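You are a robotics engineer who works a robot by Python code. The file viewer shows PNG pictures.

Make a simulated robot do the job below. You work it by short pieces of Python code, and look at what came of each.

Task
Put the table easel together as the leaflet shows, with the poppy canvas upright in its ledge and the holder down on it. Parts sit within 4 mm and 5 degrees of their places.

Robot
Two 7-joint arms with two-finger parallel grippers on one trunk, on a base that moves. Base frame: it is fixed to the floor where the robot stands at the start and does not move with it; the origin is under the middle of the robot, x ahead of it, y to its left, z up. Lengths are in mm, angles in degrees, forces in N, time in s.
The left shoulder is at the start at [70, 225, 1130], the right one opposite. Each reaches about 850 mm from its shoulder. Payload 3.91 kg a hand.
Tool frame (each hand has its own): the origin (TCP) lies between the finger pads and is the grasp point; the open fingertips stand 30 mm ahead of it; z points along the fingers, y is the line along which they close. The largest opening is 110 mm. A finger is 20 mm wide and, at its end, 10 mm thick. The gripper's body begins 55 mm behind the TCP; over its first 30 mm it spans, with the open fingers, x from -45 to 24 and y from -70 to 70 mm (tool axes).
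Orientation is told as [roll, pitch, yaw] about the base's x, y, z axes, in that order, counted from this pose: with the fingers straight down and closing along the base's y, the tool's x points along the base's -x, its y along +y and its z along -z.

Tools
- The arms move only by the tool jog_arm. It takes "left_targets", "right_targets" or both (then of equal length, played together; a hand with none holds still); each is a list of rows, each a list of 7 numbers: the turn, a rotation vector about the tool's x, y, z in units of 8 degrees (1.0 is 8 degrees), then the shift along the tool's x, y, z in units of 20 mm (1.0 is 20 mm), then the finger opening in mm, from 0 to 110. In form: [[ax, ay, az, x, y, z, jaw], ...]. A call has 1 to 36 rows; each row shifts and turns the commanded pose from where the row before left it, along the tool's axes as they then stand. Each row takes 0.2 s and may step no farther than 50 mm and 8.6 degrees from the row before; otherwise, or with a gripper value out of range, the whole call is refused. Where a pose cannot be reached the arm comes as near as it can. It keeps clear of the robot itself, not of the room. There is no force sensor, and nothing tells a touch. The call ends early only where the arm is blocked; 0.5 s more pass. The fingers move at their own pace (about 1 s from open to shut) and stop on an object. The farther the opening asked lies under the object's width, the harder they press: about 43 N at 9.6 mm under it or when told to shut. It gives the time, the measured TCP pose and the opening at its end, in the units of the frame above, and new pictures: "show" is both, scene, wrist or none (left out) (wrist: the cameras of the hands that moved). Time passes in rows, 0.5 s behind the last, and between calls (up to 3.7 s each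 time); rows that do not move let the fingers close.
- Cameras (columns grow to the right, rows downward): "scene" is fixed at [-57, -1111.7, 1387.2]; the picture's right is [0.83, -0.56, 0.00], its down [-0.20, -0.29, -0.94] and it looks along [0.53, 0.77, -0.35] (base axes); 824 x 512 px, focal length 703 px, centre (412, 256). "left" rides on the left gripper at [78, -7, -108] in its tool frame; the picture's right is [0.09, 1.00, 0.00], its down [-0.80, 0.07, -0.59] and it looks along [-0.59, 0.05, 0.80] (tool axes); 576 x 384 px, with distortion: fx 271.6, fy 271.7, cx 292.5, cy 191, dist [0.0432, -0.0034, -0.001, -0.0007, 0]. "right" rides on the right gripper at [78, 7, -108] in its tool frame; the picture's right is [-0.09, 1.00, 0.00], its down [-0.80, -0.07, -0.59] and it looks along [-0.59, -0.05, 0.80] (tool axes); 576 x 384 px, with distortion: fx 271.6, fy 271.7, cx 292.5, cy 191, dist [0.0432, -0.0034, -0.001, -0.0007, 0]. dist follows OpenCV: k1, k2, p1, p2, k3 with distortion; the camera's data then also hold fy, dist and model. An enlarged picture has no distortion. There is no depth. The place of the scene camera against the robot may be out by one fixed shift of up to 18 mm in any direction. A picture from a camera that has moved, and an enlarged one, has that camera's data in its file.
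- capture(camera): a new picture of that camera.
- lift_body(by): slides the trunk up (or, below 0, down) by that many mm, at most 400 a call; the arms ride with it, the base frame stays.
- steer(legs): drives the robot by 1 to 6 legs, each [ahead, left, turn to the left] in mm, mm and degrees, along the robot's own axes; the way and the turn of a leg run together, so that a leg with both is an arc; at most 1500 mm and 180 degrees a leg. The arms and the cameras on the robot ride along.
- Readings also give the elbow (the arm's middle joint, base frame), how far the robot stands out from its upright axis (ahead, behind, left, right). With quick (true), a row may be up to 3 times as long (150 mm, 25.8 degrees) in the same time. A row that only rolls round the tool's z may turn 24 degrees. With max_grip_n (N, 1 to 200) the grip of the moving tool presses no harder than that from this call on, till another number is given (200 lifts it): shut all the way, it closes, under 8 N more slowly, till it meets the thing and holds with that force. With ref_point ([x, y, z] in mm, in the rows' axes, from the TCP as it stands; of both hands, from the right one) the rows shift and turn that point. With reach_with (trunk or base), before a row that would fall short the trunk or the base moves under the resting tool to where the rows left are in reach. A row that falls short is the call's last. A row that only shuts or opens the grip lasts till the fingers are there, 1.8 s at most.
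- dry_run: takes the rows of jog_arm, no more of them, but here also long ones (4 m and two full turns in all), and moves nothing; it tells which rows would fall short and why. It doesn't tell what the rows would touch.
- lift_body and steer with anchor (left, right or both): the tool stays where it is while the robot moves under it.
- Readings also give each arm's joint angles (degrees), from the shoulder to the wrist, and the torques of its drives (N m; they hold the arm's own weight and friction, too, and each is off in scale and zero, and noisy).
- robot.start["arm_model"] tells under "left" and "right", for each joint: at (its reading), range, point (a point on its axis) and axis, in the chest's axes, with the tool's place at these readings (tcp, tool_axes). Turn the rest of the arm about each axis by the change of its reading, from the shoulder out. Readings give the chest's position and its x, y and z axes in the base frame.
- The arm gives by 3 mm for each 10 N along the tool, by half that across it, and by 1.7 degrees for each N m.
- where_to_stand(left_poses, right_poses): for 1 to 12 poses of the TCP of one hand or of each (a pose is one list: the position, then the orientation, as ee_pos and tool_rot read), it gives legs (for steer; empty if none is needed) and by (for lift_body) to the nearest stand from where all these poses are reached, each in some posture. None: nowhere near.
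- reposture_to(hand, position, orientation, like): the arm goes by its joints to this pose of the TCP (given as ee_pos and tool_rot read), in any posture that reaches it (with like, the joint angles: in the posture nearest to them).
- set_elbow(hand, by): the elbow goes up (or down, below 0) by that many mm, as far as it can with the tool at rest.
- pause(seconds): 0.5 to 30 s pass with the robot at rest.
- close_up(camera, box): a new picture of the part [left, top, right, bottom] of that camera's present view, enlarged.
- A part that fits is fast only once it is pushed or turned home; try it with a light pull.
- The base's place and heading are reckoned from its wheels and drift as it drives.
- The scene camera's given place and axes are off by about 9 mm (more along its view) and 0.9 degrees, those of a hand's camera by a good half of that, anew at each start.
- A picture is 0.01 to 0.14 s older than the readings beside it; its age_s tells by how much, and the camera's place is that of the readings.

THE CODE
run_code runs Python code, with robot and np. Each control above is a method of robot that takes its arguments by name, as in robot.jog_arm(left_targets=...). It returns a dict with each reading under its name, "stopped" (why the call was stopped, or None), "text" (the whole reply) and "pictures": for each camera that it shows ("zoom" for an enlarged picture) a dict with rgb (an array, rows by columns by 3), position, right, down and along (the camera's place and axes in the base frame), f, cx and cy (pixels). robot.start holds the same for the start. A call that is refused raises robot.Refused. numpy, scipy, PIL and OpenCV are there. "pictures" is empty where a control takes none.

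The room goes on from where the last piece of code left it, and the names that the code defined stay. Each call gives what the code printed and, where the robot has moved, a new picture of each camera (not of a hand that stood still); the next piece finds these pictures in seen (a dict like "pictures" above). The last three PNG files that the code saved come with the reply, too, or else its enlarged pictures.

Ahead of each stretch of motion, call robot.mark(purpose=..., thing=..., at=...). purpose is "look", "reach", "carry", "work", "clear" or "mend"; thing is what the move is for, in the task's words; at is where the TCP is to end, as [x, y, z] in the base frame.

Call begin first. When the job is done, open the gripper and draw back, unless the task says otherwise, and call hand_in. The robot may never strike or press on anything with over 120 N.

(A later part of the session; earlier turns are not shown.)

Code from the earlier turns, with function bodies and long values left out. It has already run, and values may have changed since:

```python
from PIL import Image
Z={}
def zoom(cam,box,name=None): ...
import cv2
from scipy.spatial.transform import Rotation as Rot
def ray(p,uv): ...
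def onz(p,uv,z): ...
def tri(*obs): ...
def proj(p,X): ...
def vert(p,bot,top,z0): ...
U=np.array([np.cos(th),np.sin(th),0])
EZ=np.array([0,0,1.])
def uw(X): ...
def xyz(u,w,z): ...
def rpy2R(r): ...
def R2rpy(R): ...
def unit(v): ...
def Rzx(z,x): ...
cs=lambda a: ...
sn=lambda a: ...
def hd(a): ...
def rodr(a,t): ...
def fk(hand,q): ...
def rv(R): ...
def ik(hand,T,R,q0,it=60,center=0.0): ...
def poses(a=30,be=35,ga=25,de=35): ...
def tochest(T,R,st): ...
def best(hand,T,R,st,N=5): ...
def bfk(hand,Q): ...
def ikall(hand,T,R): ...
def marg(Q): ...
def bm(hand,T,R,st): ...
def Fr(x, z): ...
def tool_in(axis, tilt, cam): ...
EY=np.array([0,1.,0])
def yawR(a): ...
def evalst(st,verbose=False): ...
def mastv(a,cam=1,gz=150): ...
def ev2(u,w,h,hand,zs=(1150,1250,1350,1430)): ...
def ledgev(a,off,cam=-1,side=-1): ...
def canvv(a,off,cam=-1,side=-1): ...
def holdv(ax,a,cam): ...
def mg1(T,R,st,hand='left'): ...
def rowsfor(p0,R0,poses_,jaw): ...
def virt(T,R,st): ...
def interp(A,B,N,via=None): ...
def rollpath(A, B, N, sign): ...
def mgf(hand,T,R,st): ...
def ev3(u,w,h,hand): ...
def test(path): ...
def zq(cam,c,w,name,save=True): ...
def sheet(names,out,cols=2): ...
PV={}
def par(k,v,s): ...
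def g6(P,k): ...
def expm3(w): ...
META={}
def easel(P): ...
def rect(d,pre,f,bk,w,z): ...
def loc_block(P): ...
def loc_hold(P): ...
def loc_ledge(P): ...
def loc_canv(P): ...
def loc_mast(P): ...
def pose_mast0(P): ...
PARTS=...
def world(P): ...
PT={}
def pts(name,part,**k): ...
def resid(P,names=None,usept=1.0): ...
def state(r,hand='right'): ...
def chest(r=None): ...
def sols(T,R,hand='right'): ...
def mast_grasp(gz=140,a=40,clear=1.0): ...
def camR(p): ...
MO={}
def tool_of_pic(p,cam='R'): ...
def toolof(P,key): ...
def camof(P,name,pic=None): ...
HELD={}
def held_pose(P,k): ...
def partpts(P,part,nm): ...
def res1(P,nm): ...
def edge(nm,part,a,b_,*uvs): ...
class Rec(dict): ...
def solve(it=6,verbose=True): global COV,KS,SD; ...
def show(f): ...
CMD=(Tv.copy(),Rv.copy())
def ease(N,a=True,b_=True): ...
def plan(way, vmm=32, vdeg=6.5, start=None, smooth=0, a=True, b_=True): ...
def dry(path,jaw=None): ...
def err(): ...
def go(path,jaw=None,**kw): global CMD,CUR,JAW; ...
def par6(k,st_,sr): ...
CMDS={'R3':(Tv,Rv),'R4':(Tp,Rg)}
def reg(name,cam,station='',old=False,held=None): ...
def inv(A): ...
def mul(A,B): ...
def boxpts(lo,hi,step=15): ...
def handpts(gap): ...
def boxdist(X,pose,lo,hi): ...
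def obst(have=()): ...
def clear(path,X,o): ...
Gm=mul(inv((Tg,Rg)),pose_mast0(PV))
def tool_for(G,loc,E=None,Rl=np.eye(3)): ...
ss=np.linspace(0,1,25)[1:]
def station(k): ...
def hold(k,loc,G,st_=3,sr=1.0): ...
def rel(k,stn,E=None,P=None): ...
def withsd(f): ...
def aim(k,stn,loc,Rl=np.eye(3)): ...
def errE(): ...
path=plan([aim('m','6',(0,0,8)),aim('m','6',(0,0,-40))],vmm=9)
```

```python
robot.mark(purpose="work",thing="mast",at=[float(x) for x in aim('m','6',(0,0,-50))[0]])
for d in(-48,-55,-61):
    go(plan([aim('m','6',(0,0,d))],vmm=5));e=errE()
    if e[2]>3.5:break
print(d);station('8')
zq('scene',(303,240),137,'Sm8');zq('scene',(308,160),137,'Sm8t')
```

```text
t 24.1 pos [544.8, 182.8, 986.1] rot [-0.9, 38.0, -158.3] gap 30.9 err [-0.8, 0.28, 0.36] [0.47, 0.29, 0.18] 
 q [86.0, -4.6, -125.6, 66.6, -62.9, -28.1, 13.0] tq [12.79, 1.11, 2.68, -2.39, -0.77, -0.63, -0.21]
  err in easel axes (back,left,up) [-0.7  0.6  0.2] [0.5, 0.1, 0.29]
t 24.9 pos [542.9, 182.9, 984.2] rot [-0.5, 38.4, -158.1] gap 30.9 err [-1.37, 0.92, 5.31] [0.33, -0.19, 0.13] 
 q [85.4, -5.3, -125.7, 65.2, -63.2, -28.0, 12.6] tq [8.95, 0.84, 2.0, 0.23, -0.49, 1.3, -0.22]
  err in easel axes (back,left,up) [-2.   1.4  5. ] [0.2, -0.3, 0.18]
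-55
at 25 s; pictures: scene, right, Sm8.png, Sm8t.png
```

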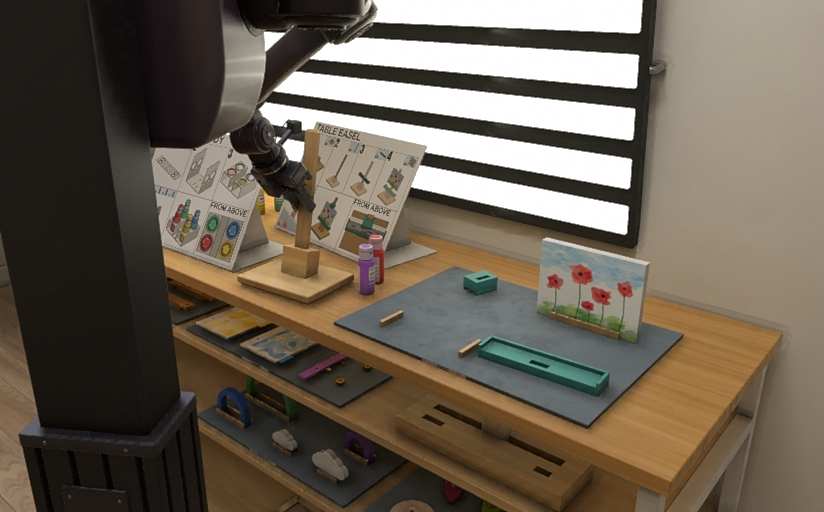

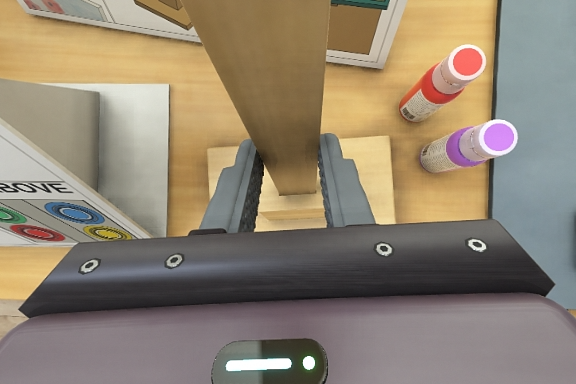

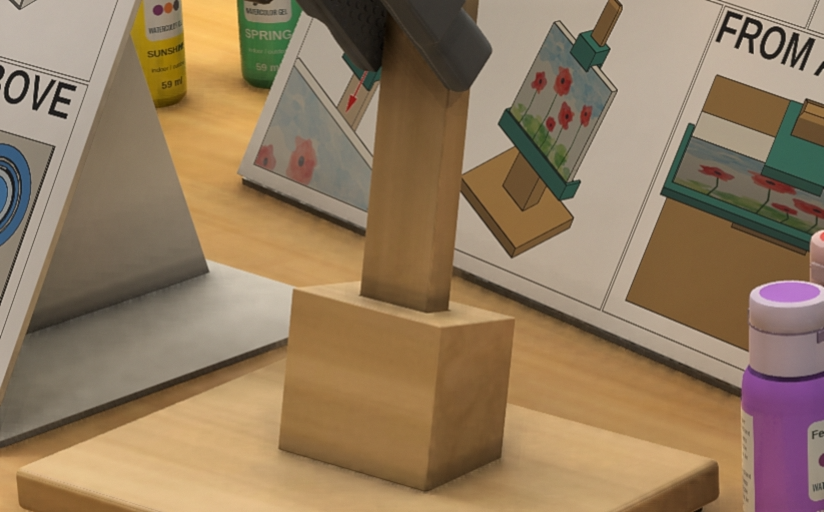

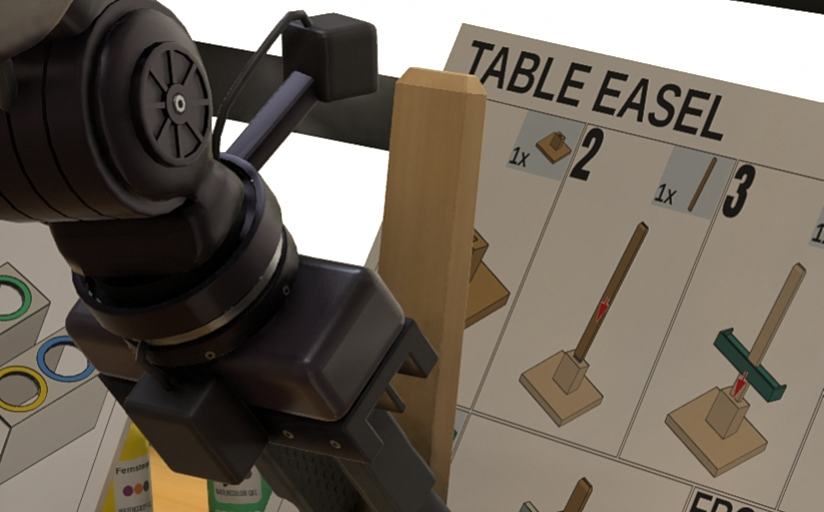

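```python
from PIL import ImageDraw
E=easel(PV);ims=[]
for nm in['Lbase','Lbase1','Rm6']:
    c=camof(PV,nm);a,w=PV['Ds']/2,PV['Ws']/2
    ring=lambda d:proj(c,np.array([E[0]+E[1]@[x,y,-d] for x,y in[(-a,w),(-a,-w),(a,-w),(a,w),(-a,w)]]))
    ce=ring(0)[:4].mean(0).astype(int);hw=50 if nm!='Rm6' else 100;s_=400/hw
    im=Z[nm]['rgb'][ce[1]-hw//2:ce[1]+hw//2,ce[0]-hw:ce[0]+hw].astype(float)
    im=Image.fromarray((np.clip(im/130,0,1)**0.8*255).astype(np.uint8)).resize((800,400),Image.BICUBIC);dr=ImageDraw.Draw(im)
    for d,col in((50,'red'),(56,'blue')):
        for p_ in ring(d)[:4]:
            q=(p_+0.5-[ce[0]-hw,ce[1]-hw//2])*s_;dr.ellipse([q[0]-2,q[1]-2,q[0]+2,q[1]+2],fill=col)
    ims.append(np.array(im))
Image.fromarray(np.vstack(ims)).save('a1.png')
```

```text
at 25 s; pictures: a1.png
```

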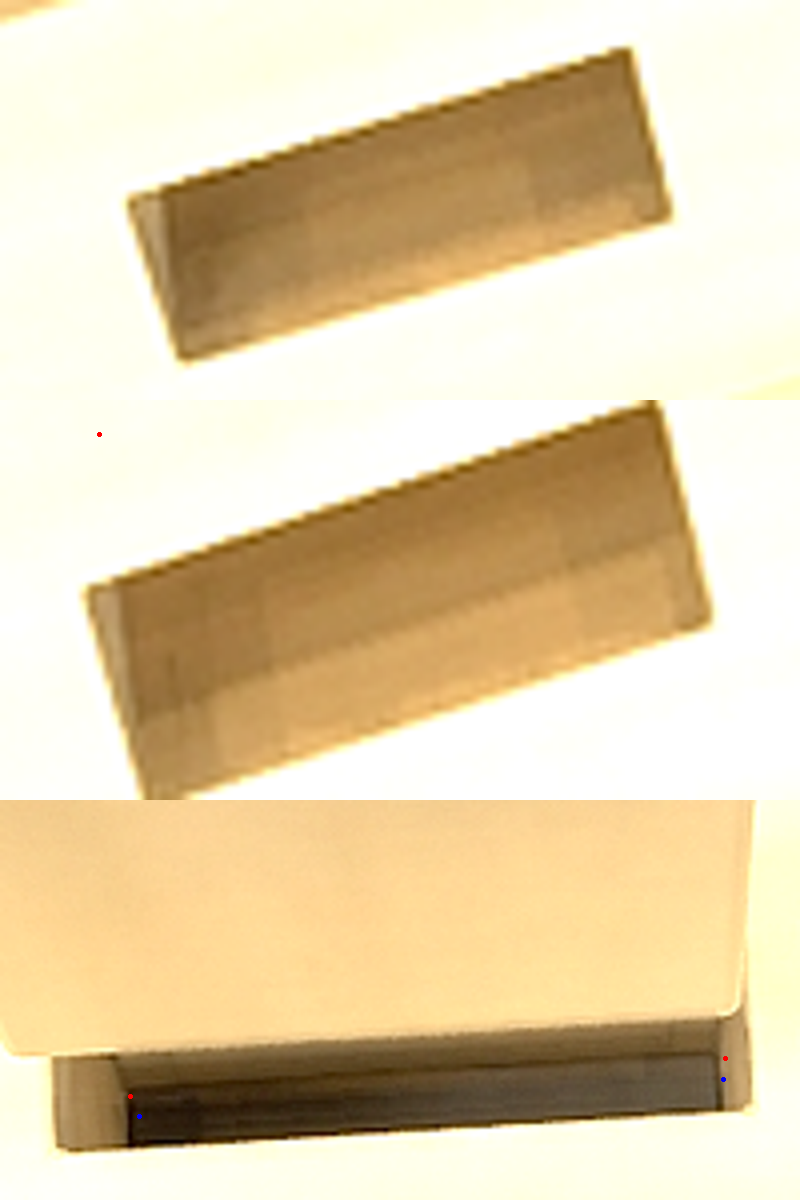

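```python
go(plan([aim('m','6',(0,0,-58.5))],vmm=5));errE()
zq('scene',(308,160),137,'Sm9t',False)
go(plan([aim('m','6',(0,0,-47.5))],vmm=6));errE()
zq('scene',(303,260),137,'Sm10');zq('scene',(308,160),137,'Sm10t',False)
def shift(a,b_,box):
    x0,y0,x1,y1=box;g=lambda k:cv2.cvtColor(Z[k]['rgb'],cv2.COLOR_RGB2GRAY).astype(np.float32)
    A,B=g(a),g(b_);M=25;res=cv2.matchTemplate(B[max(0,y0-M):y1+M,max(0,x0-M):x1+M],A[y0:y1,x0:x1],cv2.TM_CCOEFF_NORMED)
    _,mx,_,(x,y)=cv2.minMaxLoc(res);sub=lambda l_,c_,r_:0.5*(l_-r_)/(l_-2*c_+r_)
    try:return round(x+sub(*res[y,x-1:x+2])-min(M,x0),2),round(y+sub(*res[y-1:y+2,x])-min(M,y0),2),round(mx,3)
    except Exception:return x,y,mx
print(shift('Sm8t','Sm9t',(392,60,455,110)),shift('Sm8t','Sm10t',(392,60,455,110)))
print(Z['Sm8']['cy'],Z['Sm10']['cy'])
```

```text
t 25.5 pos [543.2, 183.0, 983.8] rot [-0.4, 38.8, -158.1] gap 31.0 err [-0.41, 1.28, 8.34] [0.4, -0.59, 0.07] 
 q [85.1, -5.6, -125.8, 64.6, -63.1, -28.4, 12.5] tq [5.81, 0.25, 1.59, 1.38, -0.01, 2.77, -0.14]
  err in easel axes (back,left,up) [-1.6  1.3  8.2] [0.14, -0.7, 0.1]
t 26.3 pos [545.6, 184.6, 985.3] rot [-0.3, 38.3, -158.1] gap 30.9 err [-0.1, 2.05, -0.93] [0.14, -0.16, 0.01] 
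 q [85.6, -5.1, -125.5, 65.7, -63.5, -28.3, 12.9] tq [13.76, 0.45, 3.54, -1.81, -0.89, -0.48, -0.24]
  err in easel axes (back,left,up) [ 0.8  1.9 -0.8] [0.07, -0.2, 0.02]
(np.float32(0.98), np.float32(0.25), 0.99) (np.float32(6.59), np.float32(0.88), 0.95)
352.2 232.0
at 26 s; pictures: scene, Sm10.png
```

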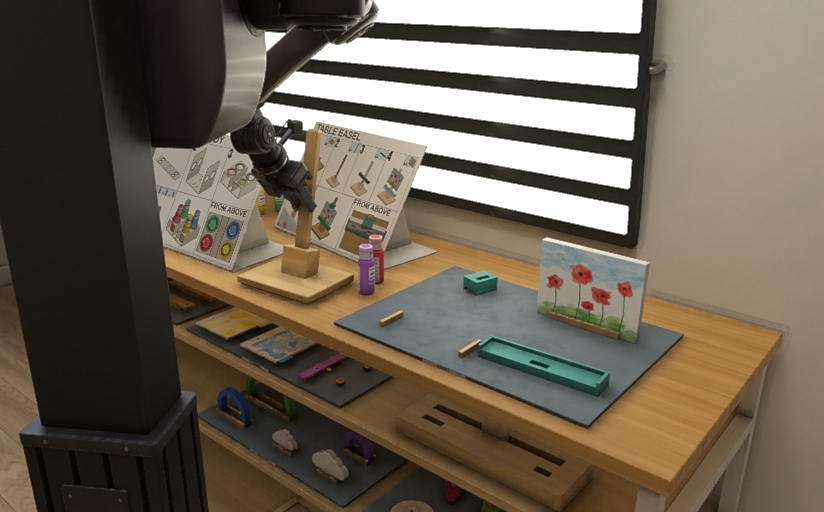

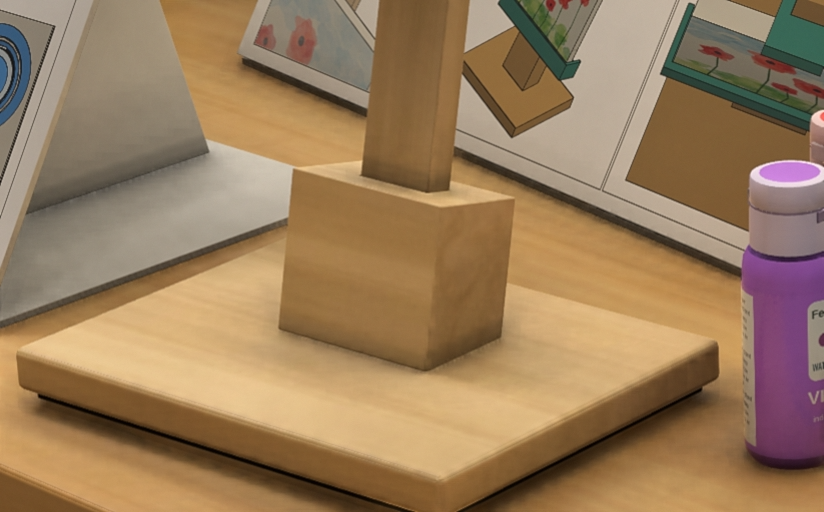

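```python
def handpts(gap):
    g=gap/2;cam=boxpts((-17,-17,-32),(17,17,2),11)@MO['R'][1].T+MO['R'][0]
    return np.vstack([boxpts((-10,g,-5),(10,g+10,30),8),boxpts((-10,-g-10,-5),(10,-g,30),8),boxpts((-10,g,-55),(10,g+17,-5),10),boxpts((-10,-g-17,-55),(10,-g,-5),10),boxpts((-26,-70,-72),(24,70,-55)),boxpts((-45,-65,-112),(26,65,-66)),boxpts((-42,-42,-230),(42,42,-112),21),cam])
def obst2(have=()):
    o=obst(have);o['mast']=(easel(PV),(-6,-16,0),(6,16,250));return o
def ledge_grasp(a=35,off=54,clr=1.5):
    Rt=tool_in(-EY,a,-1);g=np.array([(PV['LB']-PV['LF'])/2,-off,clr+30*cs(a)+10*sn(a)])
    return mul(PARTS['L'][0](PV),(g,Rt)),inv((g,Rt))
(Tl,Rl),Gl=ledge_grasp()
print(Tl,R2rpy(Rl))
down=[tool_for(Gl,(0,0,h)) for h in(270,200,120,60,0)]
print(clear(down,handpts(43),obst2('L')));print(clear(down[-1:],handpts(62),obst2('L')))
back=(CMD[0]-CMD[1][:,2]*45,CMD[1]);pre=(Tl+EZ*38,Rl)
for sg in(1,-1):
    seg=rollpath(back,pre,24,sg)
    seg=[(T+EZ*(70*np.sin(np.pi*s_**1.3))-U*0*np.sin(np.pi*s_),R) for (T,R),s_ in zip(seg,ss)]
    path=plan([back]+seg,vmm=40,vdeg=8,smooth=8);print(sg,len(path),dry(path+[(Tl,Rl)],62));print(clear(path[2:],handpts(62),obst2()))
```

```text
[ 673.2 -341.8  839.8] [  0.   35.  109.8]
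{'table': (64, 4), 'violet': (23, 4), 'red': (16, 4), 'block': (7, 4), 'plate': (49, 4), 'leafE': (120, 4), 'leafC': (172, 1), 'leafCf': (182, 2), 'canvas': (293, 4), 'holder': (211, 4), 'mast': (15, 2)}
{'table': (62, 0), 'violet': (23, 0), 'red': (16, 0), 'block': (8, 0), 'plate': (47, 0), 'leafE': (120, 0), 'leafC': (176, 0), 'leafCf': (183, 0), 'canvas': (293, 0), 'holder': (211, 0), 'mast': (18, 0)}
1 17 every row is in reach
{'table': (39, 14), 'violet': (88, 4), 'red': (113, 3), 'block': (110, 0), 'plate': (164, 0), 'leafE': (221, 2), 'leafC': (153, 0), 'leafCf': (160, 0), 'canvas': (126, 14), 'ledge': (19, 14), 'holder': (182, 12), 'mast': (22, 0)}
-1 37 right hand would fall short: row 13, 14, 15, 16, 17, 18, 19 (row 13: joint 3, 7 at its end (1 is at the shoulder); short by 14.0 mm and 7.0 degrees; another posture of the arm reaches the last pose; with reach_with the robot looks for a place from which the rows are in reach)
{'table': (39, 34), 'violet': (92, 9), 'red': (118, 8), 'block': (98, 3), 'plate': (148, 5), 'leafE': (214, 5), 'leafC': (128, 0), 'leafCf': (136, 0), 'canvas': (126, 34), 'ledge': (19, 34), 'holder': (184, 33), 'mast': (27, 0)}
at 26 s; pictures: scene
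```

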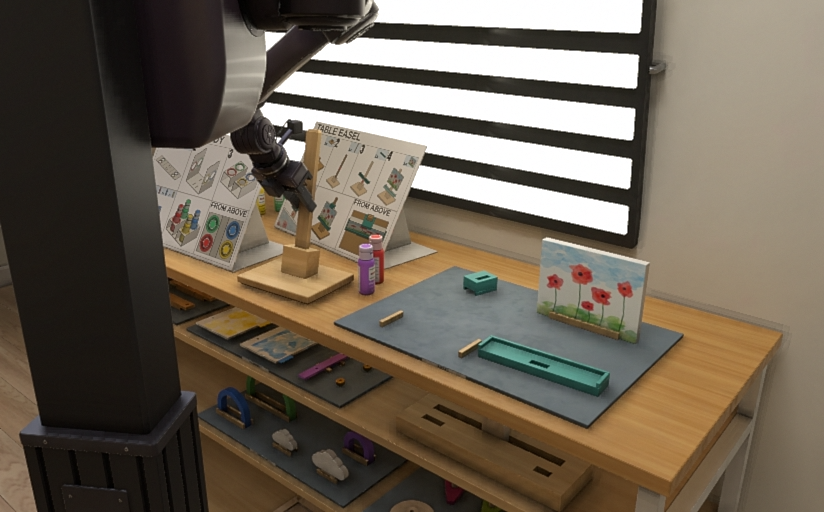

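```python
seg=rollpath(back,pre,24,1);seg=[(T+EZ*(70*np.sin(np.pi*s_**1.3)),R) for (T,R),s_ in zip(seg,ss)]
path=plan([back]+seg,vmm=36,vdeg=8,smooth=8)
Hl=tool_for(Gl,(0,0,264));upl=(Tl+EZ*80,Rl)
def carry_l(sg,Hl):
    seg=rollpath(upl,Hl,24,sg);z0,z1=upl[0][2],Hl[0][2]+28;out=[]
    for (T,R),s_ in zip(seg,ss):
        T=T.copy();T[2]=z0+(z1-z0)*(1-(1-min(1,s_/0.8))**1.7);out.append((T,R))
    return [upl]+out[:-1]+[(Hl[0]+EZ*14,Hl[1]),Hl]
for sg in(1,-1):
    c2=plan(carry_l(sg,Hl),start=(Tl,Rl),vmm=36,vdeg=7.5,smooth=8)
    pp=path[1::2]+[(Tl,Rl)]+c2[1::2]+[Hl,tool_for(Gl,(0,0,130)),tool_for(Gl,(0,0,-5))]
    print(sg,len(c2),len(pp),robot.dry_run(right_targets=rowsfor(*CMD,pp,62))['text'])
    Xl=boxpts((-30,-108,0),(14,108,23))@Gl[1].T+Gl[0]
    print(clear(c2[3:],Xl,obst2('L')));print(clear(c2[3:],handpts(43),obst2('L')))
```

```text
1 29 27 right hand would fall short: row 19, 20, 21, 22, 23, 24, 25, 26, 27 (row 19: joint 5, 7 at its end (1 is at the shoulder); short by 27.0 mm and 10.0 degrees; another posture of the arm reaches the last pose; with reach_with the robot looks for a place from which the rows are in reach)
{'table': (93, 0), 'violet': (199, 13), 'red': (224, 25), 'block': (237, 16), 'plate': (259, 14), 'leafE': (203, 25), 'leafC': (61, 25), 'leafCf': (138, 25), 'canvas': (151, 3), 'holder': (206, 2), 'mast': (14, 25)}
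{'table': (102, 0), 'violet': (224, 10), 'red': (233, 25), 'block': (266, 25), 'plate': (307, 25), 'leafE': (172, 25), 'leafC': (183, 25), 'leafCf': (228, 25), 'canvas': (123, 0), 'holder': (211, 0), 'mast': (31, 25)}
-1 30 28 every row is in reach
{'table': (92, 0), 'violet': (142, 13), 'red': (136, 14), 'block': (224, 16), 'plate': (236, 14), 'leafE': (139, 17), 'leafC': (61, 26), 'leafCf': (138, 26), 'canvas': (62, 7), 'holder': (155, 9), 'mast': (4, 20)}
{'table': (100, 0), 'violet': (224, 11), 'red': (233, 26), 'block': (266, 26), 'plate': (307, 26), 'leafE': (172, 26), 'leafC': (183, 26), 'leafCf': (228, 26), 'canvas': (126, 0), 'holder': (206, 0), 'mast': (31, 26)}
at 26 s; pictures: scene
```

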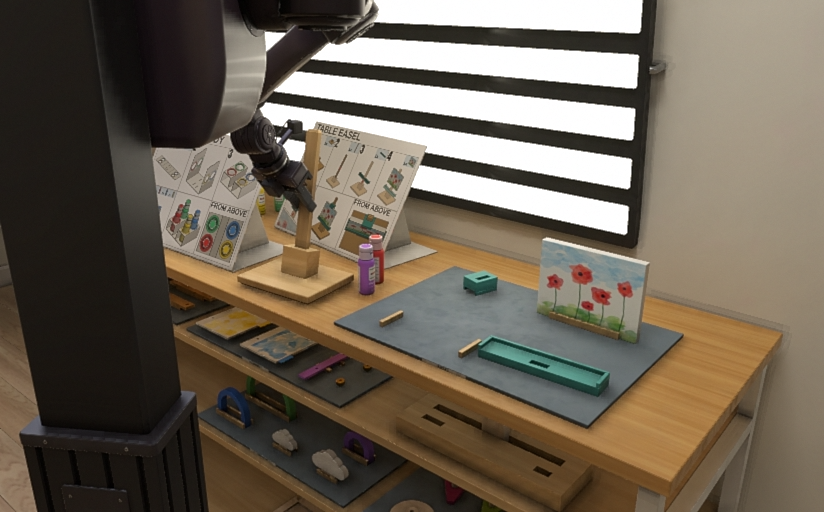

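```python
robot.mark(purpose="clear",thing="mast",at=[float(x) for x in back[0]])
go([CMD],62)
robot.mark(purpose="reach",thing="ledge",at=[float(x) for x in Tl])
go(path,62);station('11')
Z['R11']=robot.capture(camera='right')['pictures']['right']
zq('scene',(310,160),137,'Sm11t');zq('scene',(303,240),137,'Sm11',False)
```

```text
t 27.1 pos [545.0, 182.0, 984.7] rot [-0.1, 38.0, -157.9] gap 61.9 err [-0.7, -0.55, -1.53] [-0.11, 0.06, 0.09] 
 q [85.7, -5.0, -125.3, 65.7, -63.7, -27.9, 12.6] tq [13.71, 0.45, 3.6, -2.66, -0.15, -0.79, 0.0]
t 31.9 pos [673.9, -340.9, 878.4] rot [0.0, 35.0, 110.0] gap 61.9 err [0.69, 0.91, 0.61] [0.0, -0.0, 0.23] 
 q [71.4, 56.0, -127.8, 88.1, -69.2, -24.3, 69.6] tq [7.86, 2.47, 2.62, 0.88, -0.91, -0.28, 0.07]
at 32 s; pictures: scene, right, Sm11t.png
```

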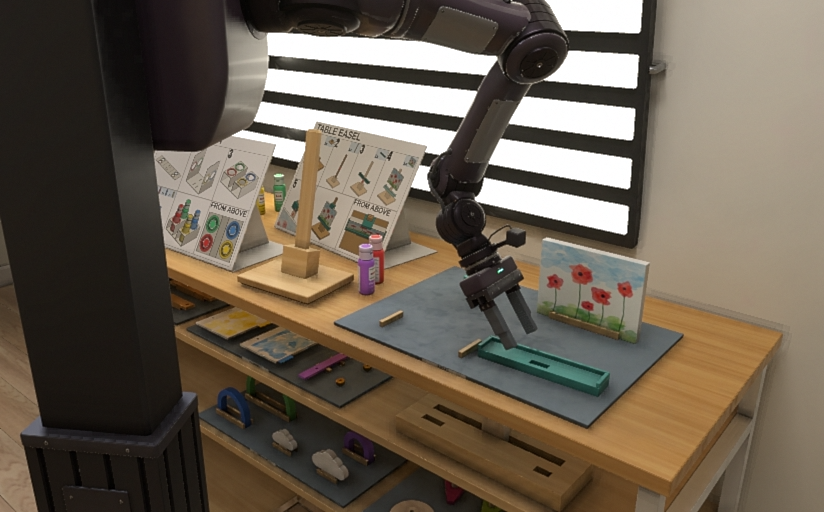

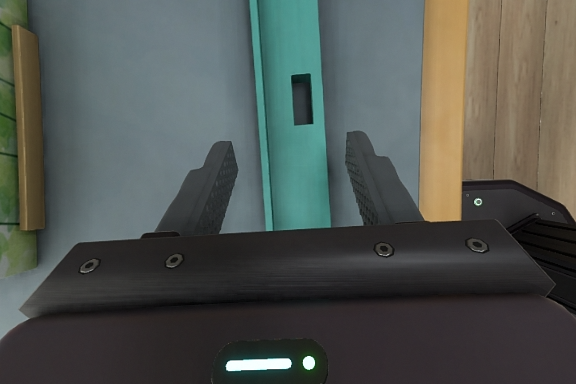

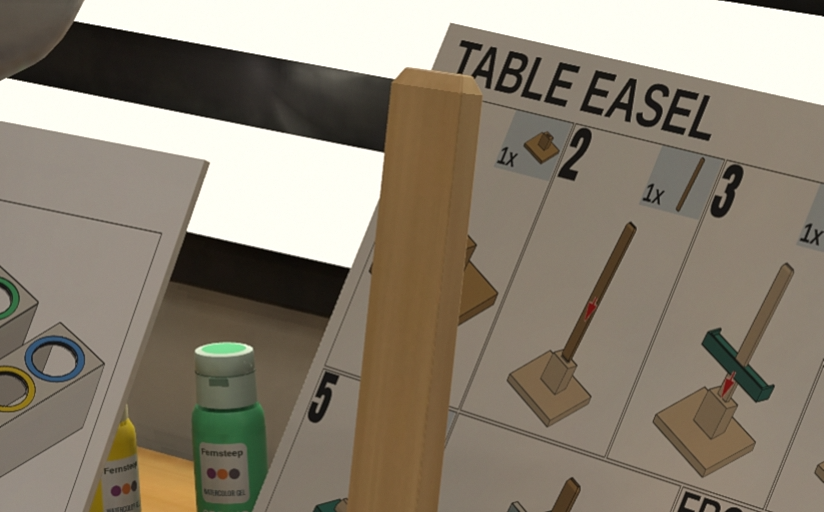

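```python
zq('right',(295,100),120,'Rl11',False);zq('right',(295,165),150,'Rl11b',False)
L11=robot.capture(camera='left')['pictures']['left'];META['tmp']=('L','2',False,None);Z['tmp']=L11
E=easel(PV);uv=proj(camof(PV,'tmp'),E[0]+E[1][:,2]*250)[0];print(uv,proj(camof(PV,'tmp'),E[0]))
zq('left',uv,96,'Lm11t',False);zq('left',(205,75),96,'Lm11',False)
sheet(['Rl11','Rl11b'],'a1',1);sheet(['Lm11t','Lm11'],'a2',1)
```

```text
[147.3 145.2] [[202.3  74.7]]
at 32 s; pictures: a1.png, a2.png
```

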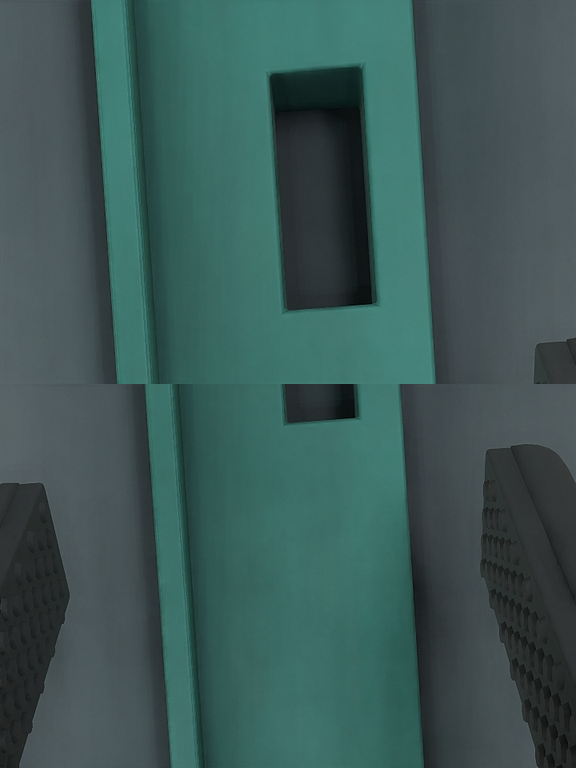

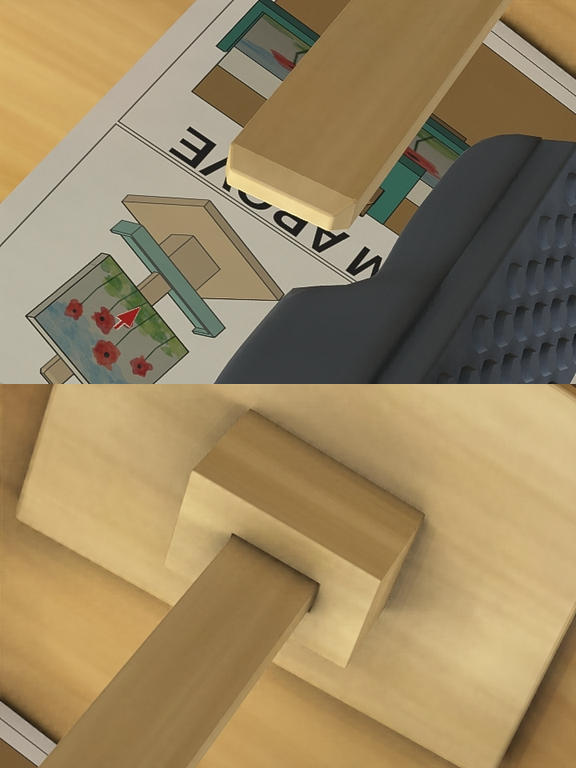

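```python
del META['tmp']
print('base shift',shift('Sm6','Sm11',(270,330,520,480)),shift('Sm6','Sm11',(30,430,200,480)))
for k,v,s_ in[('Nd',50,2),('Nrx',0,0.7),('Nry',0,0.7),('Nrz',0,0.7),('Me',3,1)]:par(k,v,s_)
def loc_mast(P):
    d={};rect(d,'t',P['MT']/2,P['MT']/2,P['MW'],P['ML']-P['Mc']);rect(d,'b',P['MT']/2,P['MT']/2,P['MW'],P['Mc2']);rect(d,'e',P['MT']/2-P['Me'],P['MT']/2-P['Me'],P['MW']-2*P['Me'],P['ML']);return d
def pose_N(P,pre='N'):
    R=expm3(np.radians([P[pre+'rx'],P[pre+'ry'],P[pre+'rz']]));return mul(easel(P),(np.array([0,0,-25.])-R[:,2]*(P['Nd']-25),R))
PARTS['N']=(pose_N,loc_mast)
reg('Rl11','R','11');reg('Rl11b','R','11');reg('Lm11t','L','11');reg('Lm11','L','11');reg('Sm11t','S')
pts('Rl11','L',sFL=(269,72),sBL=(363,65),sBR=(378,304),sFR=(284,311),uFL=(275,111))
edge('Rl11','L','tBL','tBR',(412,2),(424,190),(436,380));edge('Rl11','L','lFL','lFR',(91,2),(104,190),(117,380));edge('Rl11','L','iFL','iFR',(124,2),(147,380))
edge('Rl11b','L','tBL','tBR',(400,2),(424,380));edge('Rl11b','L','lFL','lFR',(146,2),(171,380));pts('Rl11b','F',Ap=(43,100),Am=(70,214),Bp=(486,66),Bm=(480,180))
pts('Lm11t','N',tFR=(229,145),tFL=(354,198),eFR=(227,170),eFL=(334,215));edge('Lm11t','N','tFR','bFR',(350,2));edge('Lm11t','N','tBL','bBL',(510,4))
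pts('Lm11','B',tFR=(193,85),tFL=(380,195),tBL=(346,284),tBR=(166,181),bFR=(250,25),bFL=(425,131));edge('Lm11','N','tFR','bFR',(232,152),(42,382))
pts('Sm11t','N',tFL=(391,85),tFR=(459,93),tBR=(481,93),eFL=(406,68));edge('Sm11t','N','tFL','bFL',(349,508));edge('Sm11t','N','tBR','bBR',(439,508))
del PT['Rmast4']['F.Am']
solve();show(lambda k:k[0] in 'RLNO' or k in('zm','ML','Me'));show(lambda k:k.startswith('stR11'))
withsd(lambda P:mul(inv(easel(P)),mul(pose_N(P),(np.array([0,0,P['ML']]),np.eye(3))))[0])
(Tl2,Rl2),Gl=ledge_grasp();print(Tl2-Tl,toolof(PV,'R11')[0]-CMD[0])
```

```text
base shift (np.float32(0.12), np.float32(0.02), 0.97) (np.float32(-0.02), np.float32(0.04), 0.995)
rms 0.99 [(4.1, 'Rhold2', 'M.bFR'), (3.8, 'Rcanv2', 'C.bFR'), (3.6, 'Rhold3', 'H.bBR'), (3.5, 'Rhold4', 'H.fFR'), (3.0, 'RfinB3', 'F.Bm'), (2.9, 'Rmast4', 'F.Bp'), (2.9, 'Sbase', 'B.sBR')]
L0=-2.42(0.94) L1=-0.15(1.29) L2=-0.36(0.97) L3=0.21(0.12) L4=-0.31(0.10) L5=-0.12(0.09) R0=1.30(0.20) R1=2.81(0.28) R2=4.83(0.31) R3=-0.13(0.06) R4=0.09(0.06) R5=-0.28(0.04) zm=808.26(0.52) Ox=546.25(0.44) Oy=183.73(0.42) Oz=875.71(0.57) Oh=21.88(0.11) Ot=11.77(0.16) Lx=683.54(0.38) Ly=-395.31(0.33) Lh=199.74(0.09) LW=213.61(0.35) LF=29.22(0.15) LB=13.73(0.12) LH=15.22(0.24) LhW=32.78(0.17) LhD=12.86(0.15) LL=7.11(0.33) LT=4.17(0.15) ML=298.70(0.66) Nd=49.22(0.60) Nrx=0.19(0.09) Nry=0.91(0.17) Nrz=0.74(0.54) Me=2.68(0.18)
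stR11_0=0.06(0.33) stR11_1=-0.29(0.35) stR11_2=0.12(0.42) stR11_3=0.00(0.09) stR11_4=-0.01(0.10) stR11_5=0.02(0.09)
[4.39, -0.87, 249.45] +- [0.81, 0.43, 0.38]
[-0.6 -0.1  0.3] [ 0.4  0.6 -0.6]
at 32 s; pictures: none, as the robot has not moved
```

```python
(Tl,Rl),Gl=ledge_grasp()
go(plan([(Tl-np.array([0.4,0.5,0]),Rl)],vmm=18),56)
go([CMD],0);station('12')
zq('right',(297,105),130,'Rl12')
```

```text
t 33.1 pos [673.0, -342.1, 839.4] rot [0.1, 35.0, 110.1] gap 56.0 err [0.8, 0.27, -0.67] [-0.03, 0.08, 0.31] 
 q [63.2, 52.3, -123.5, 80.1, -65.6, -24.7, 66.7] tq [8.58, 4.0, 2.04, 0.9, -0.81, -0.33, -0.03]
t 34.4 pos [673.1, -342.6, 839.4] rot [0.3, 35.0, 110.2] gap 43.0 err [0.9, -0.23, -0.67] [-0.08, 0.23, 0.29] 
 q [63.2, 52.4, -123.5, 80.2, -65.5, -24.7, 66.5] tq [8.42, 4.21, 1.89, 0.97, -0.82, -0.28, 0.03]
at 34 s; pictures: scene, right, Rl12.png
```

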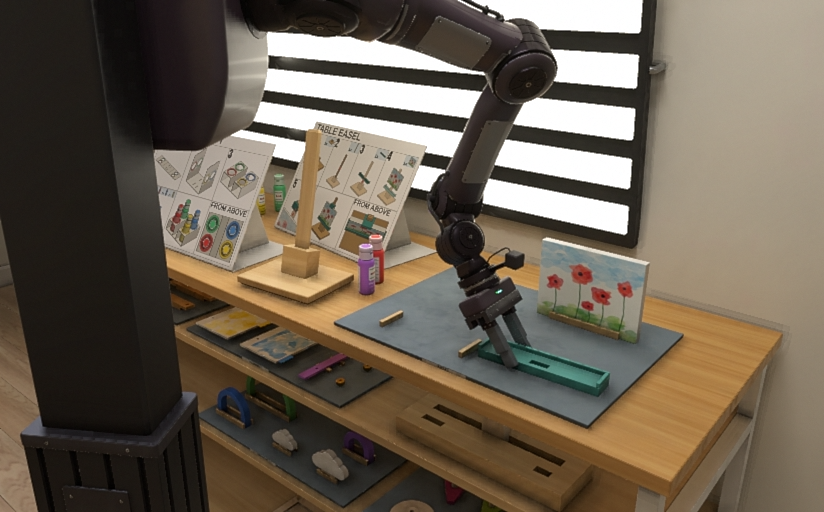

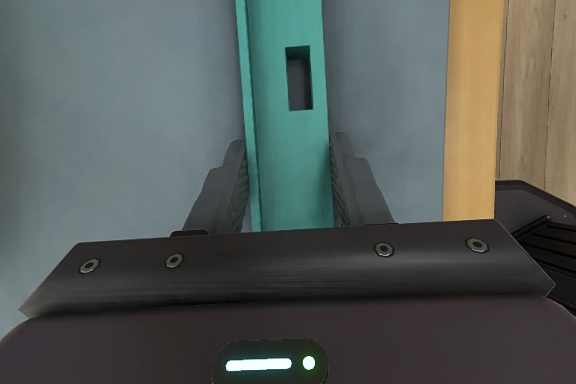

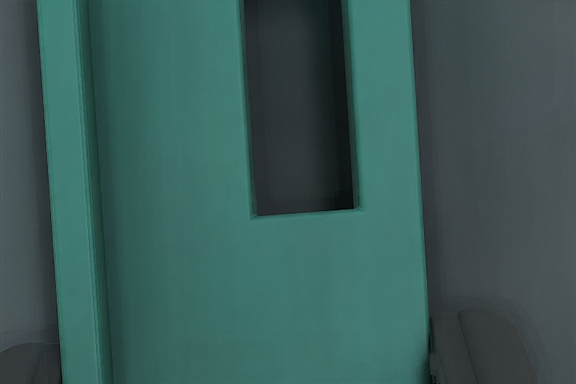

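```python
Z['R12']=seen['right']
hold('l',loc_ledge,Gl,1.5,1.0)
def mastF(P=None,pre='N'):
    P=P or PV;N=pose_N(P,pre);return mul(N,(np.array([0,0,P['Nd']]),np.eye(3)))
Hl=tool_for(Gl,(0,0,262),E=mastF())
def yawcarry(A,B,yaw,zfun,N=24,bulge=np.zeros(3),f=lambda s:s):
    Rres=B[1]@(yawR(yaw)@A[1]).T;w=Rot.from_matrix(Rres).as_rotvec();out=[]
    for s_ in np.linspace(0,1,N+1)[1:]:
        T=A[0]+(B[0]-A[0])*s_+bulge*np.sin(np.pi*s_);T[2]=zfun(s_);out.append((T,expm3(w*s_**2)@yawR(yaw*f(s_))@A[1]))
    return out
upl=(CMD[0]+EZ*60,CMD[1]);top=(Hl[0]+EZ*22,Hl[1])
seg=yawcarry(upl,top,182.1,lambda s_:upl[0][2]+(top[0][2]+8-upl[0][2])*(1-(1-min(1,s_/0.75))**1.6)-8*s_**6,bulge=-U*15)
path=plan([upl]+seg+[Hl],vmm=36,vdeg=7.5,smooth=8)
print(len(path),dry(path+[tool_for(Gl,(0,0,130)),tool_for(Gl,(0,0,-5))]))
Xl=boxpts((-30,-108,0),(14,108,23),8)@Gl[1].T+Gl[0]
print(clear(path[3:-2],Xl,obst2('L')));print(clear(path[3:],handpts(43),obst2('L')))
```

```text
28 every row is in reach
{'table': (98, 0), 'violet': (222, 11), 'red': (222, 12), 'block': (283, 22), 'plate': (316, 5), 'leafE': (135, 15), 'leafC': (86, 22), 'leafCf': (160, 22), 'canvas': (67, 4), 'holder': (217, 0), 'mast': (34, 22)}
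{'table': (100, 0), 'violet': (225, 9), 'red': (230, 24), 'block': (263, 24), 'plate': (304, 24), 'leafE': (165, 24), 'leafC': (183, 24), 'leafCf': (226, 24), 'canvas': (134, 0), 'holder': (204, 0), 'mast': (31, 24)}
at 34 s; pictures: scene
```

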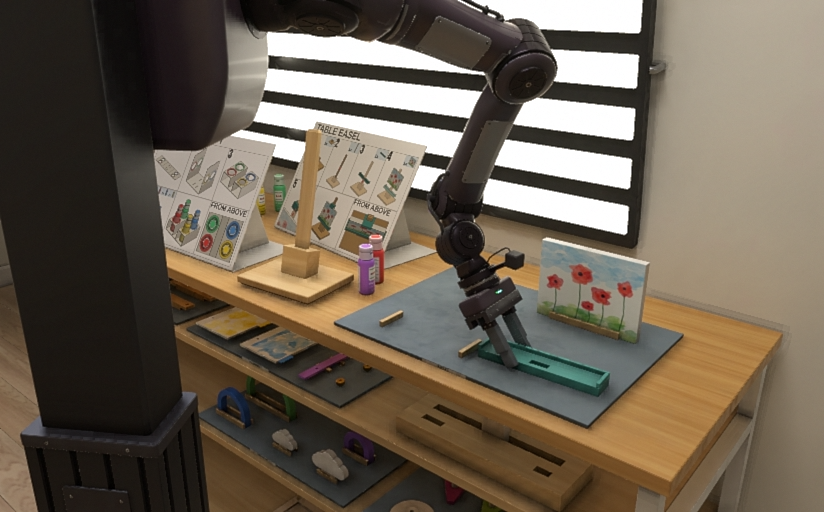

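```python
robot.mark(purpose="carry",thing="ledge",at=[float(x) for x in tool_for(Gl,(0,0,0))[0]])
go(path);station('13')
zq('right',(298,80),120,'Rl13');zq('scene',(315,120),137,'Sl13');zq('left',(140,150),110,'Ll13')
```

```text
t 40.6 pos [620.3, 154.3, 1164.6] rot [-15.6, 34.4, -76.2] gap 43.0 err [-0.31, 0.09, 0.96] [0.0, 0.15, 0.11] 
 q [105.5, 34.2, -121.0, 76.8, -35.2, 37.2, -91.0] tq [14.36, -0.26, 6.05, -3.91, 1.19, 0.34, -0.01]
at 41 s; pictures: scene, right, Rl13.png, Sl13.png, Ll13.png
```

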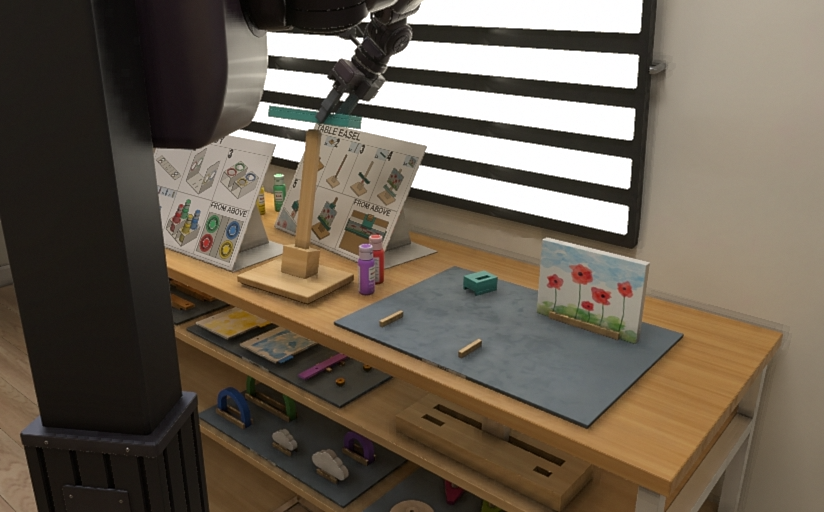

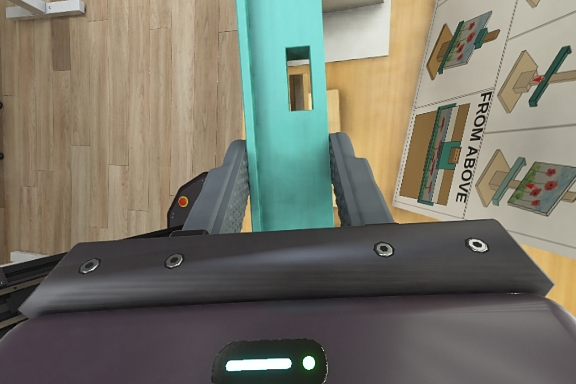

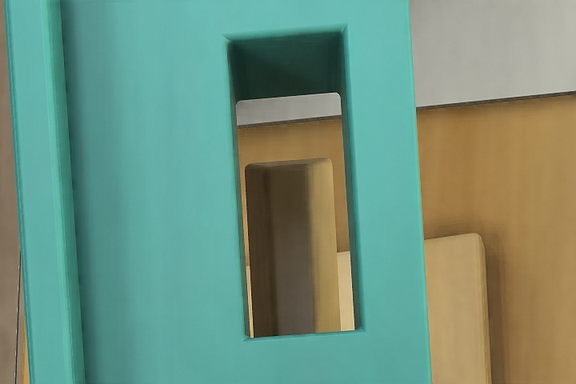

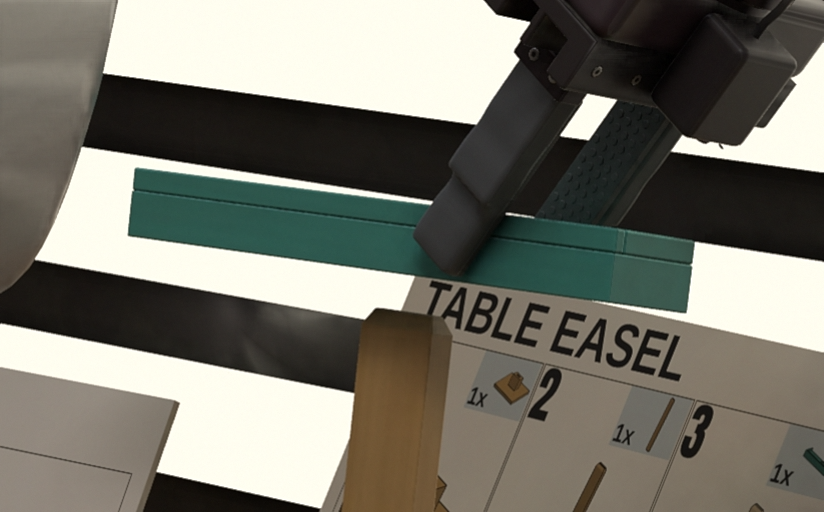

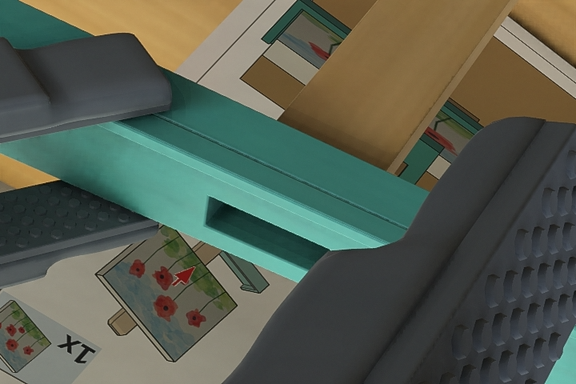

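```python
reg('Rl13','R','13');reg('Sl13','S',held='13');reg('Ll13','L','11',held='13')
pts('Rl13','l',sFL=(228,39),sBL=(346,30),sBR=(362,331),sFR=(246,339),uFL=(235,100),uBL=(340,92))
edge('Rl13','l','tBL','tBR',(409,2),(421,190),(432,380));edge('Rl13','l','lFL','lFR',(5,2),(17,190),(29,380))
pts('Rl13','N',tFL=(244,164),tBL=(332,157));edge('Rl13','N','tFL','tFR',(253,330));edge('Rl13','N','tBL','tBR',(341,328))
pts('Sl13','l',lFL=(135,168),bFL=(128,236),bFR=(611,301),lFR=(617,229),bBR=(688,313),lBR=(694,241))
pts('Sl13','N',tFL=(361,325),tFR=(431,334),tBR=(453,335))
pts('Ll13','l',sFR=(207,196),sBR=(205,227));edge('Ll13','N','tFR','bFR',(378,2),(279,119))
solve();show(lambda k:k[0] in 'N' or k.startswith('gl') or k in('LhW','LhD','LH'))
withsd(lambda P:rel('l','13',E=mul(mastF(P),(np.array([0,0,P['ML']-P['Nd']]),np.eye(3))),P=P));withsd(lambda P:rel('l','13',P=P))
```

```text
rms 0.98 [(4.0, 'Rhold2', 'M.bFR'), (4.0, 'Rcanv2', 'C.bFR'), (3.6, 'Rhold3', 'H.bBR'), (3.5, 'Rhold4', 'H.fFR'), (2.9, 'Rmast4', 'F.Bp'), (2.9, 'RfinB3', 'F.Bm'), (2.9, 'Sbase', 'B.sBR')]
LH=15.19(0.17) LhW=32.72(0.12) LhD=12.81(0.09) Nd=49.18(0.58) Nrx=0.19(0.07) Nry=0.91(0.16) Nrz=0.32(0.33) gl_0=0.01(0.10) gl_1=-0.48(0.22) gl_2=0.20(0.46) gl_3=-0.13(0.13) gl_4=0.74(0.30) gl_5=-0.32(0.12)
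[0.68, -0.48, 12.89, -0.16, 0.83, 0.08] +- [0.13, 0.13, 0.31, 0.12, 0.32, 0.33]
[5.26, -1.42, 262.22, 0.04, 1.74, 0.41] +- [0.78, 0.33, 0.3, 0.1, 0.35, 0.16]
at 41 s; pictures: none, as the robot has not moved
```

```python
def aimF(k,stn,h,dx=0,dy=0,F=None):
    D=tool_for(held_pose(PV,k),(dx,dy,h),E=F or mastF());A=toolof(PV,'R'+stn);C_=CMDS['R'+stn]
    return D[0]+(C_[0]-A[0]),(C_[1]@A[1].T)@D[1]
path=plan([aimF('l','13',254),aimF('l','13',205,-0.4)],vmm=11,b_=True)
print(len(path));go(path);e=errE();station('14')
zq('right',(298,80),120,'Rl14');zq('scene',(315,150),137,'Sl14')
```

```text
7
t 42.8 pos [607.9, 149.1, 1108.2] rot [-15.0, 34.6, -76.0] gap 43.0 err [0.68, -0.35, 0.33] [-0.12, 0.43, 0.09] 
 q [99.5, 34.4, -121.3, 78.0, -30.9, 31.9, -92.4] tq [14.61, -0.33, 6.17, -2.84, 1.17, 0.43, 0.0]
  err in easel axes (back,left,up) [ 0.4 -0.6  0.4] [0.03, 0.45, 0.1]
at 43 s; pictures: scene, right, Rl14.png, Sl14.png
```

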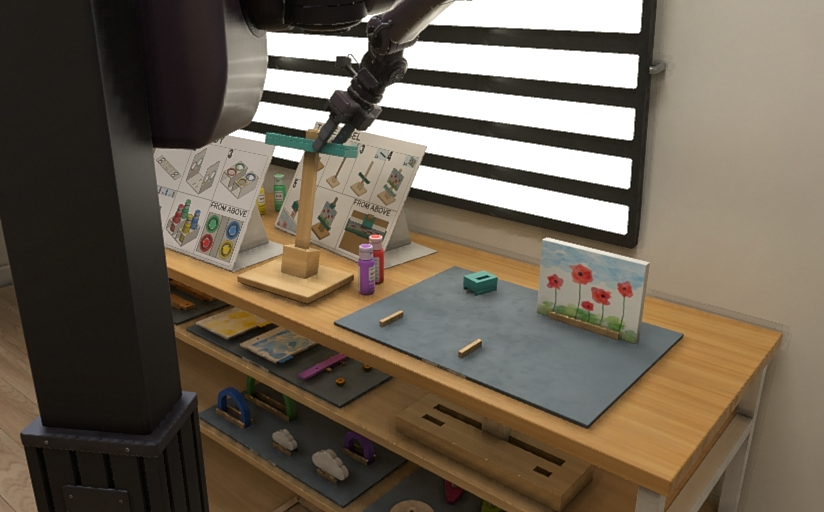

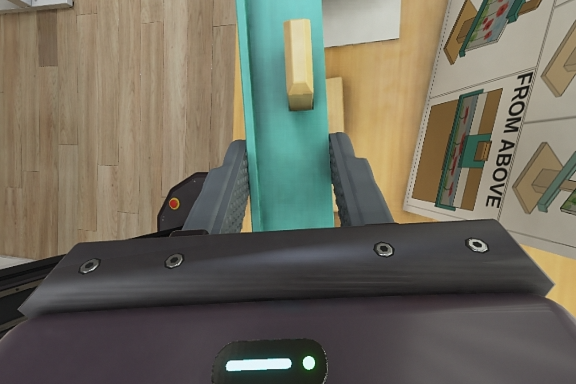

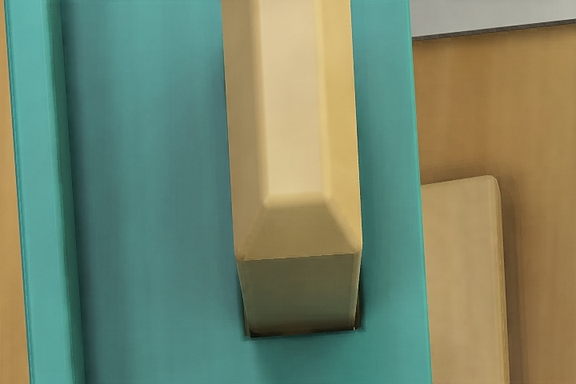

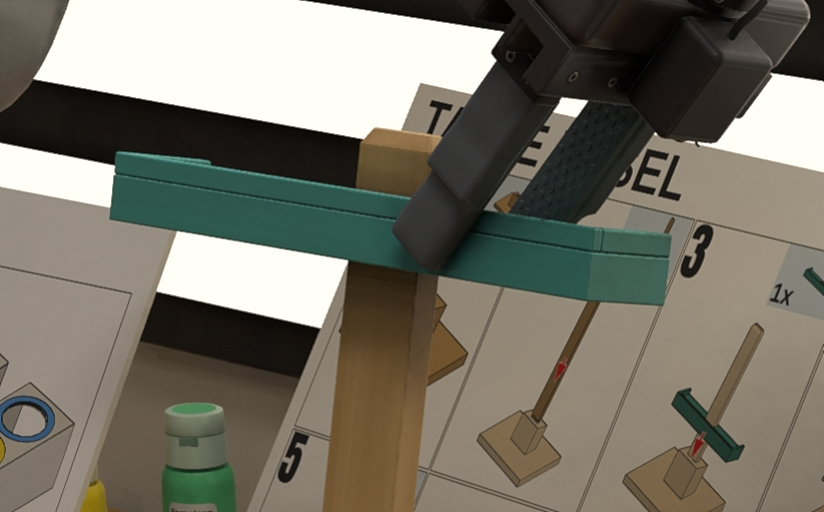

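```python
EF=easel(PV)
path=plan([aimF('l','13',100,-0.6),aimF('l','13',14,0.3,F=EF)],vmm=20,b_=False)
path+=plan([aimF('l','13',1.5,0.2,F=EF)],vmm=6,start=path[-1],a=False)
print(len(path),clear(path,handpts(43),obst2('L')));go(path);e=errE()
if e[2]<3:
    robot.mark(purpose="work",thing="ledge",at=[float(x) for x in aimF('l','13',0,F=EF)[0]])
    go(plan([aimF('l','13',-3.5,0.2,F=EF)],vmm=4));e=errE()
station('15')
zq('scene',(305,245),137,'Sl15');zq('left',(205,75),130,'Ll15')
```

```text
13 {'table': (66, 12), 'violet': (25, 12), 'red': (18, 12), 'block': (8, 12), 'plate': (50, 12), 'leafE': (121, 12), 'leafC': (172, 0), 'leafCf': (181, 4), 'canvas': (293, 12), 'holder': (212, 12), 'mast': (14, 12)}
t 45.8 pos [564.2, 133.8, 910.7] rot [-13.2, 34.5, -75.4] gap 43.0 err [-0.71, 0.36, 1.19] [0.04, -0.09, -0.05] 
 q [76.2, 25.4, -125.3, 65.1, -14.5, 22.7, -97.1] tq [13.71, -0.16, 4.73, -0.97, 1.22, 0.62, -0.06]
  err in easel axes (back,left,up) [-0.8  0.6  1.1] [0.02, -0.1, -0.05]
t 46.4 pos [563.9, 133.0, 908.1] rot [-13.3, 34.8, -75.4] gap 43.0 err [-0.07, -0.06, 3.49] [0.31, 0.07, 0.0] 
 q [75.7, 25.1, -125.2, 64.4, -14.2, 23.1, -97.2] tq [11.3, -0.44, 3.72, -0.45, 0.67, 0.26, -0.03]
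  err in easel axes (back,left,up) [-0.8 -0.   3.4] [0.31, -0.05, 0.07]
at 46 s; pictures: scene, right, Sl15.png, Ll15.png
```

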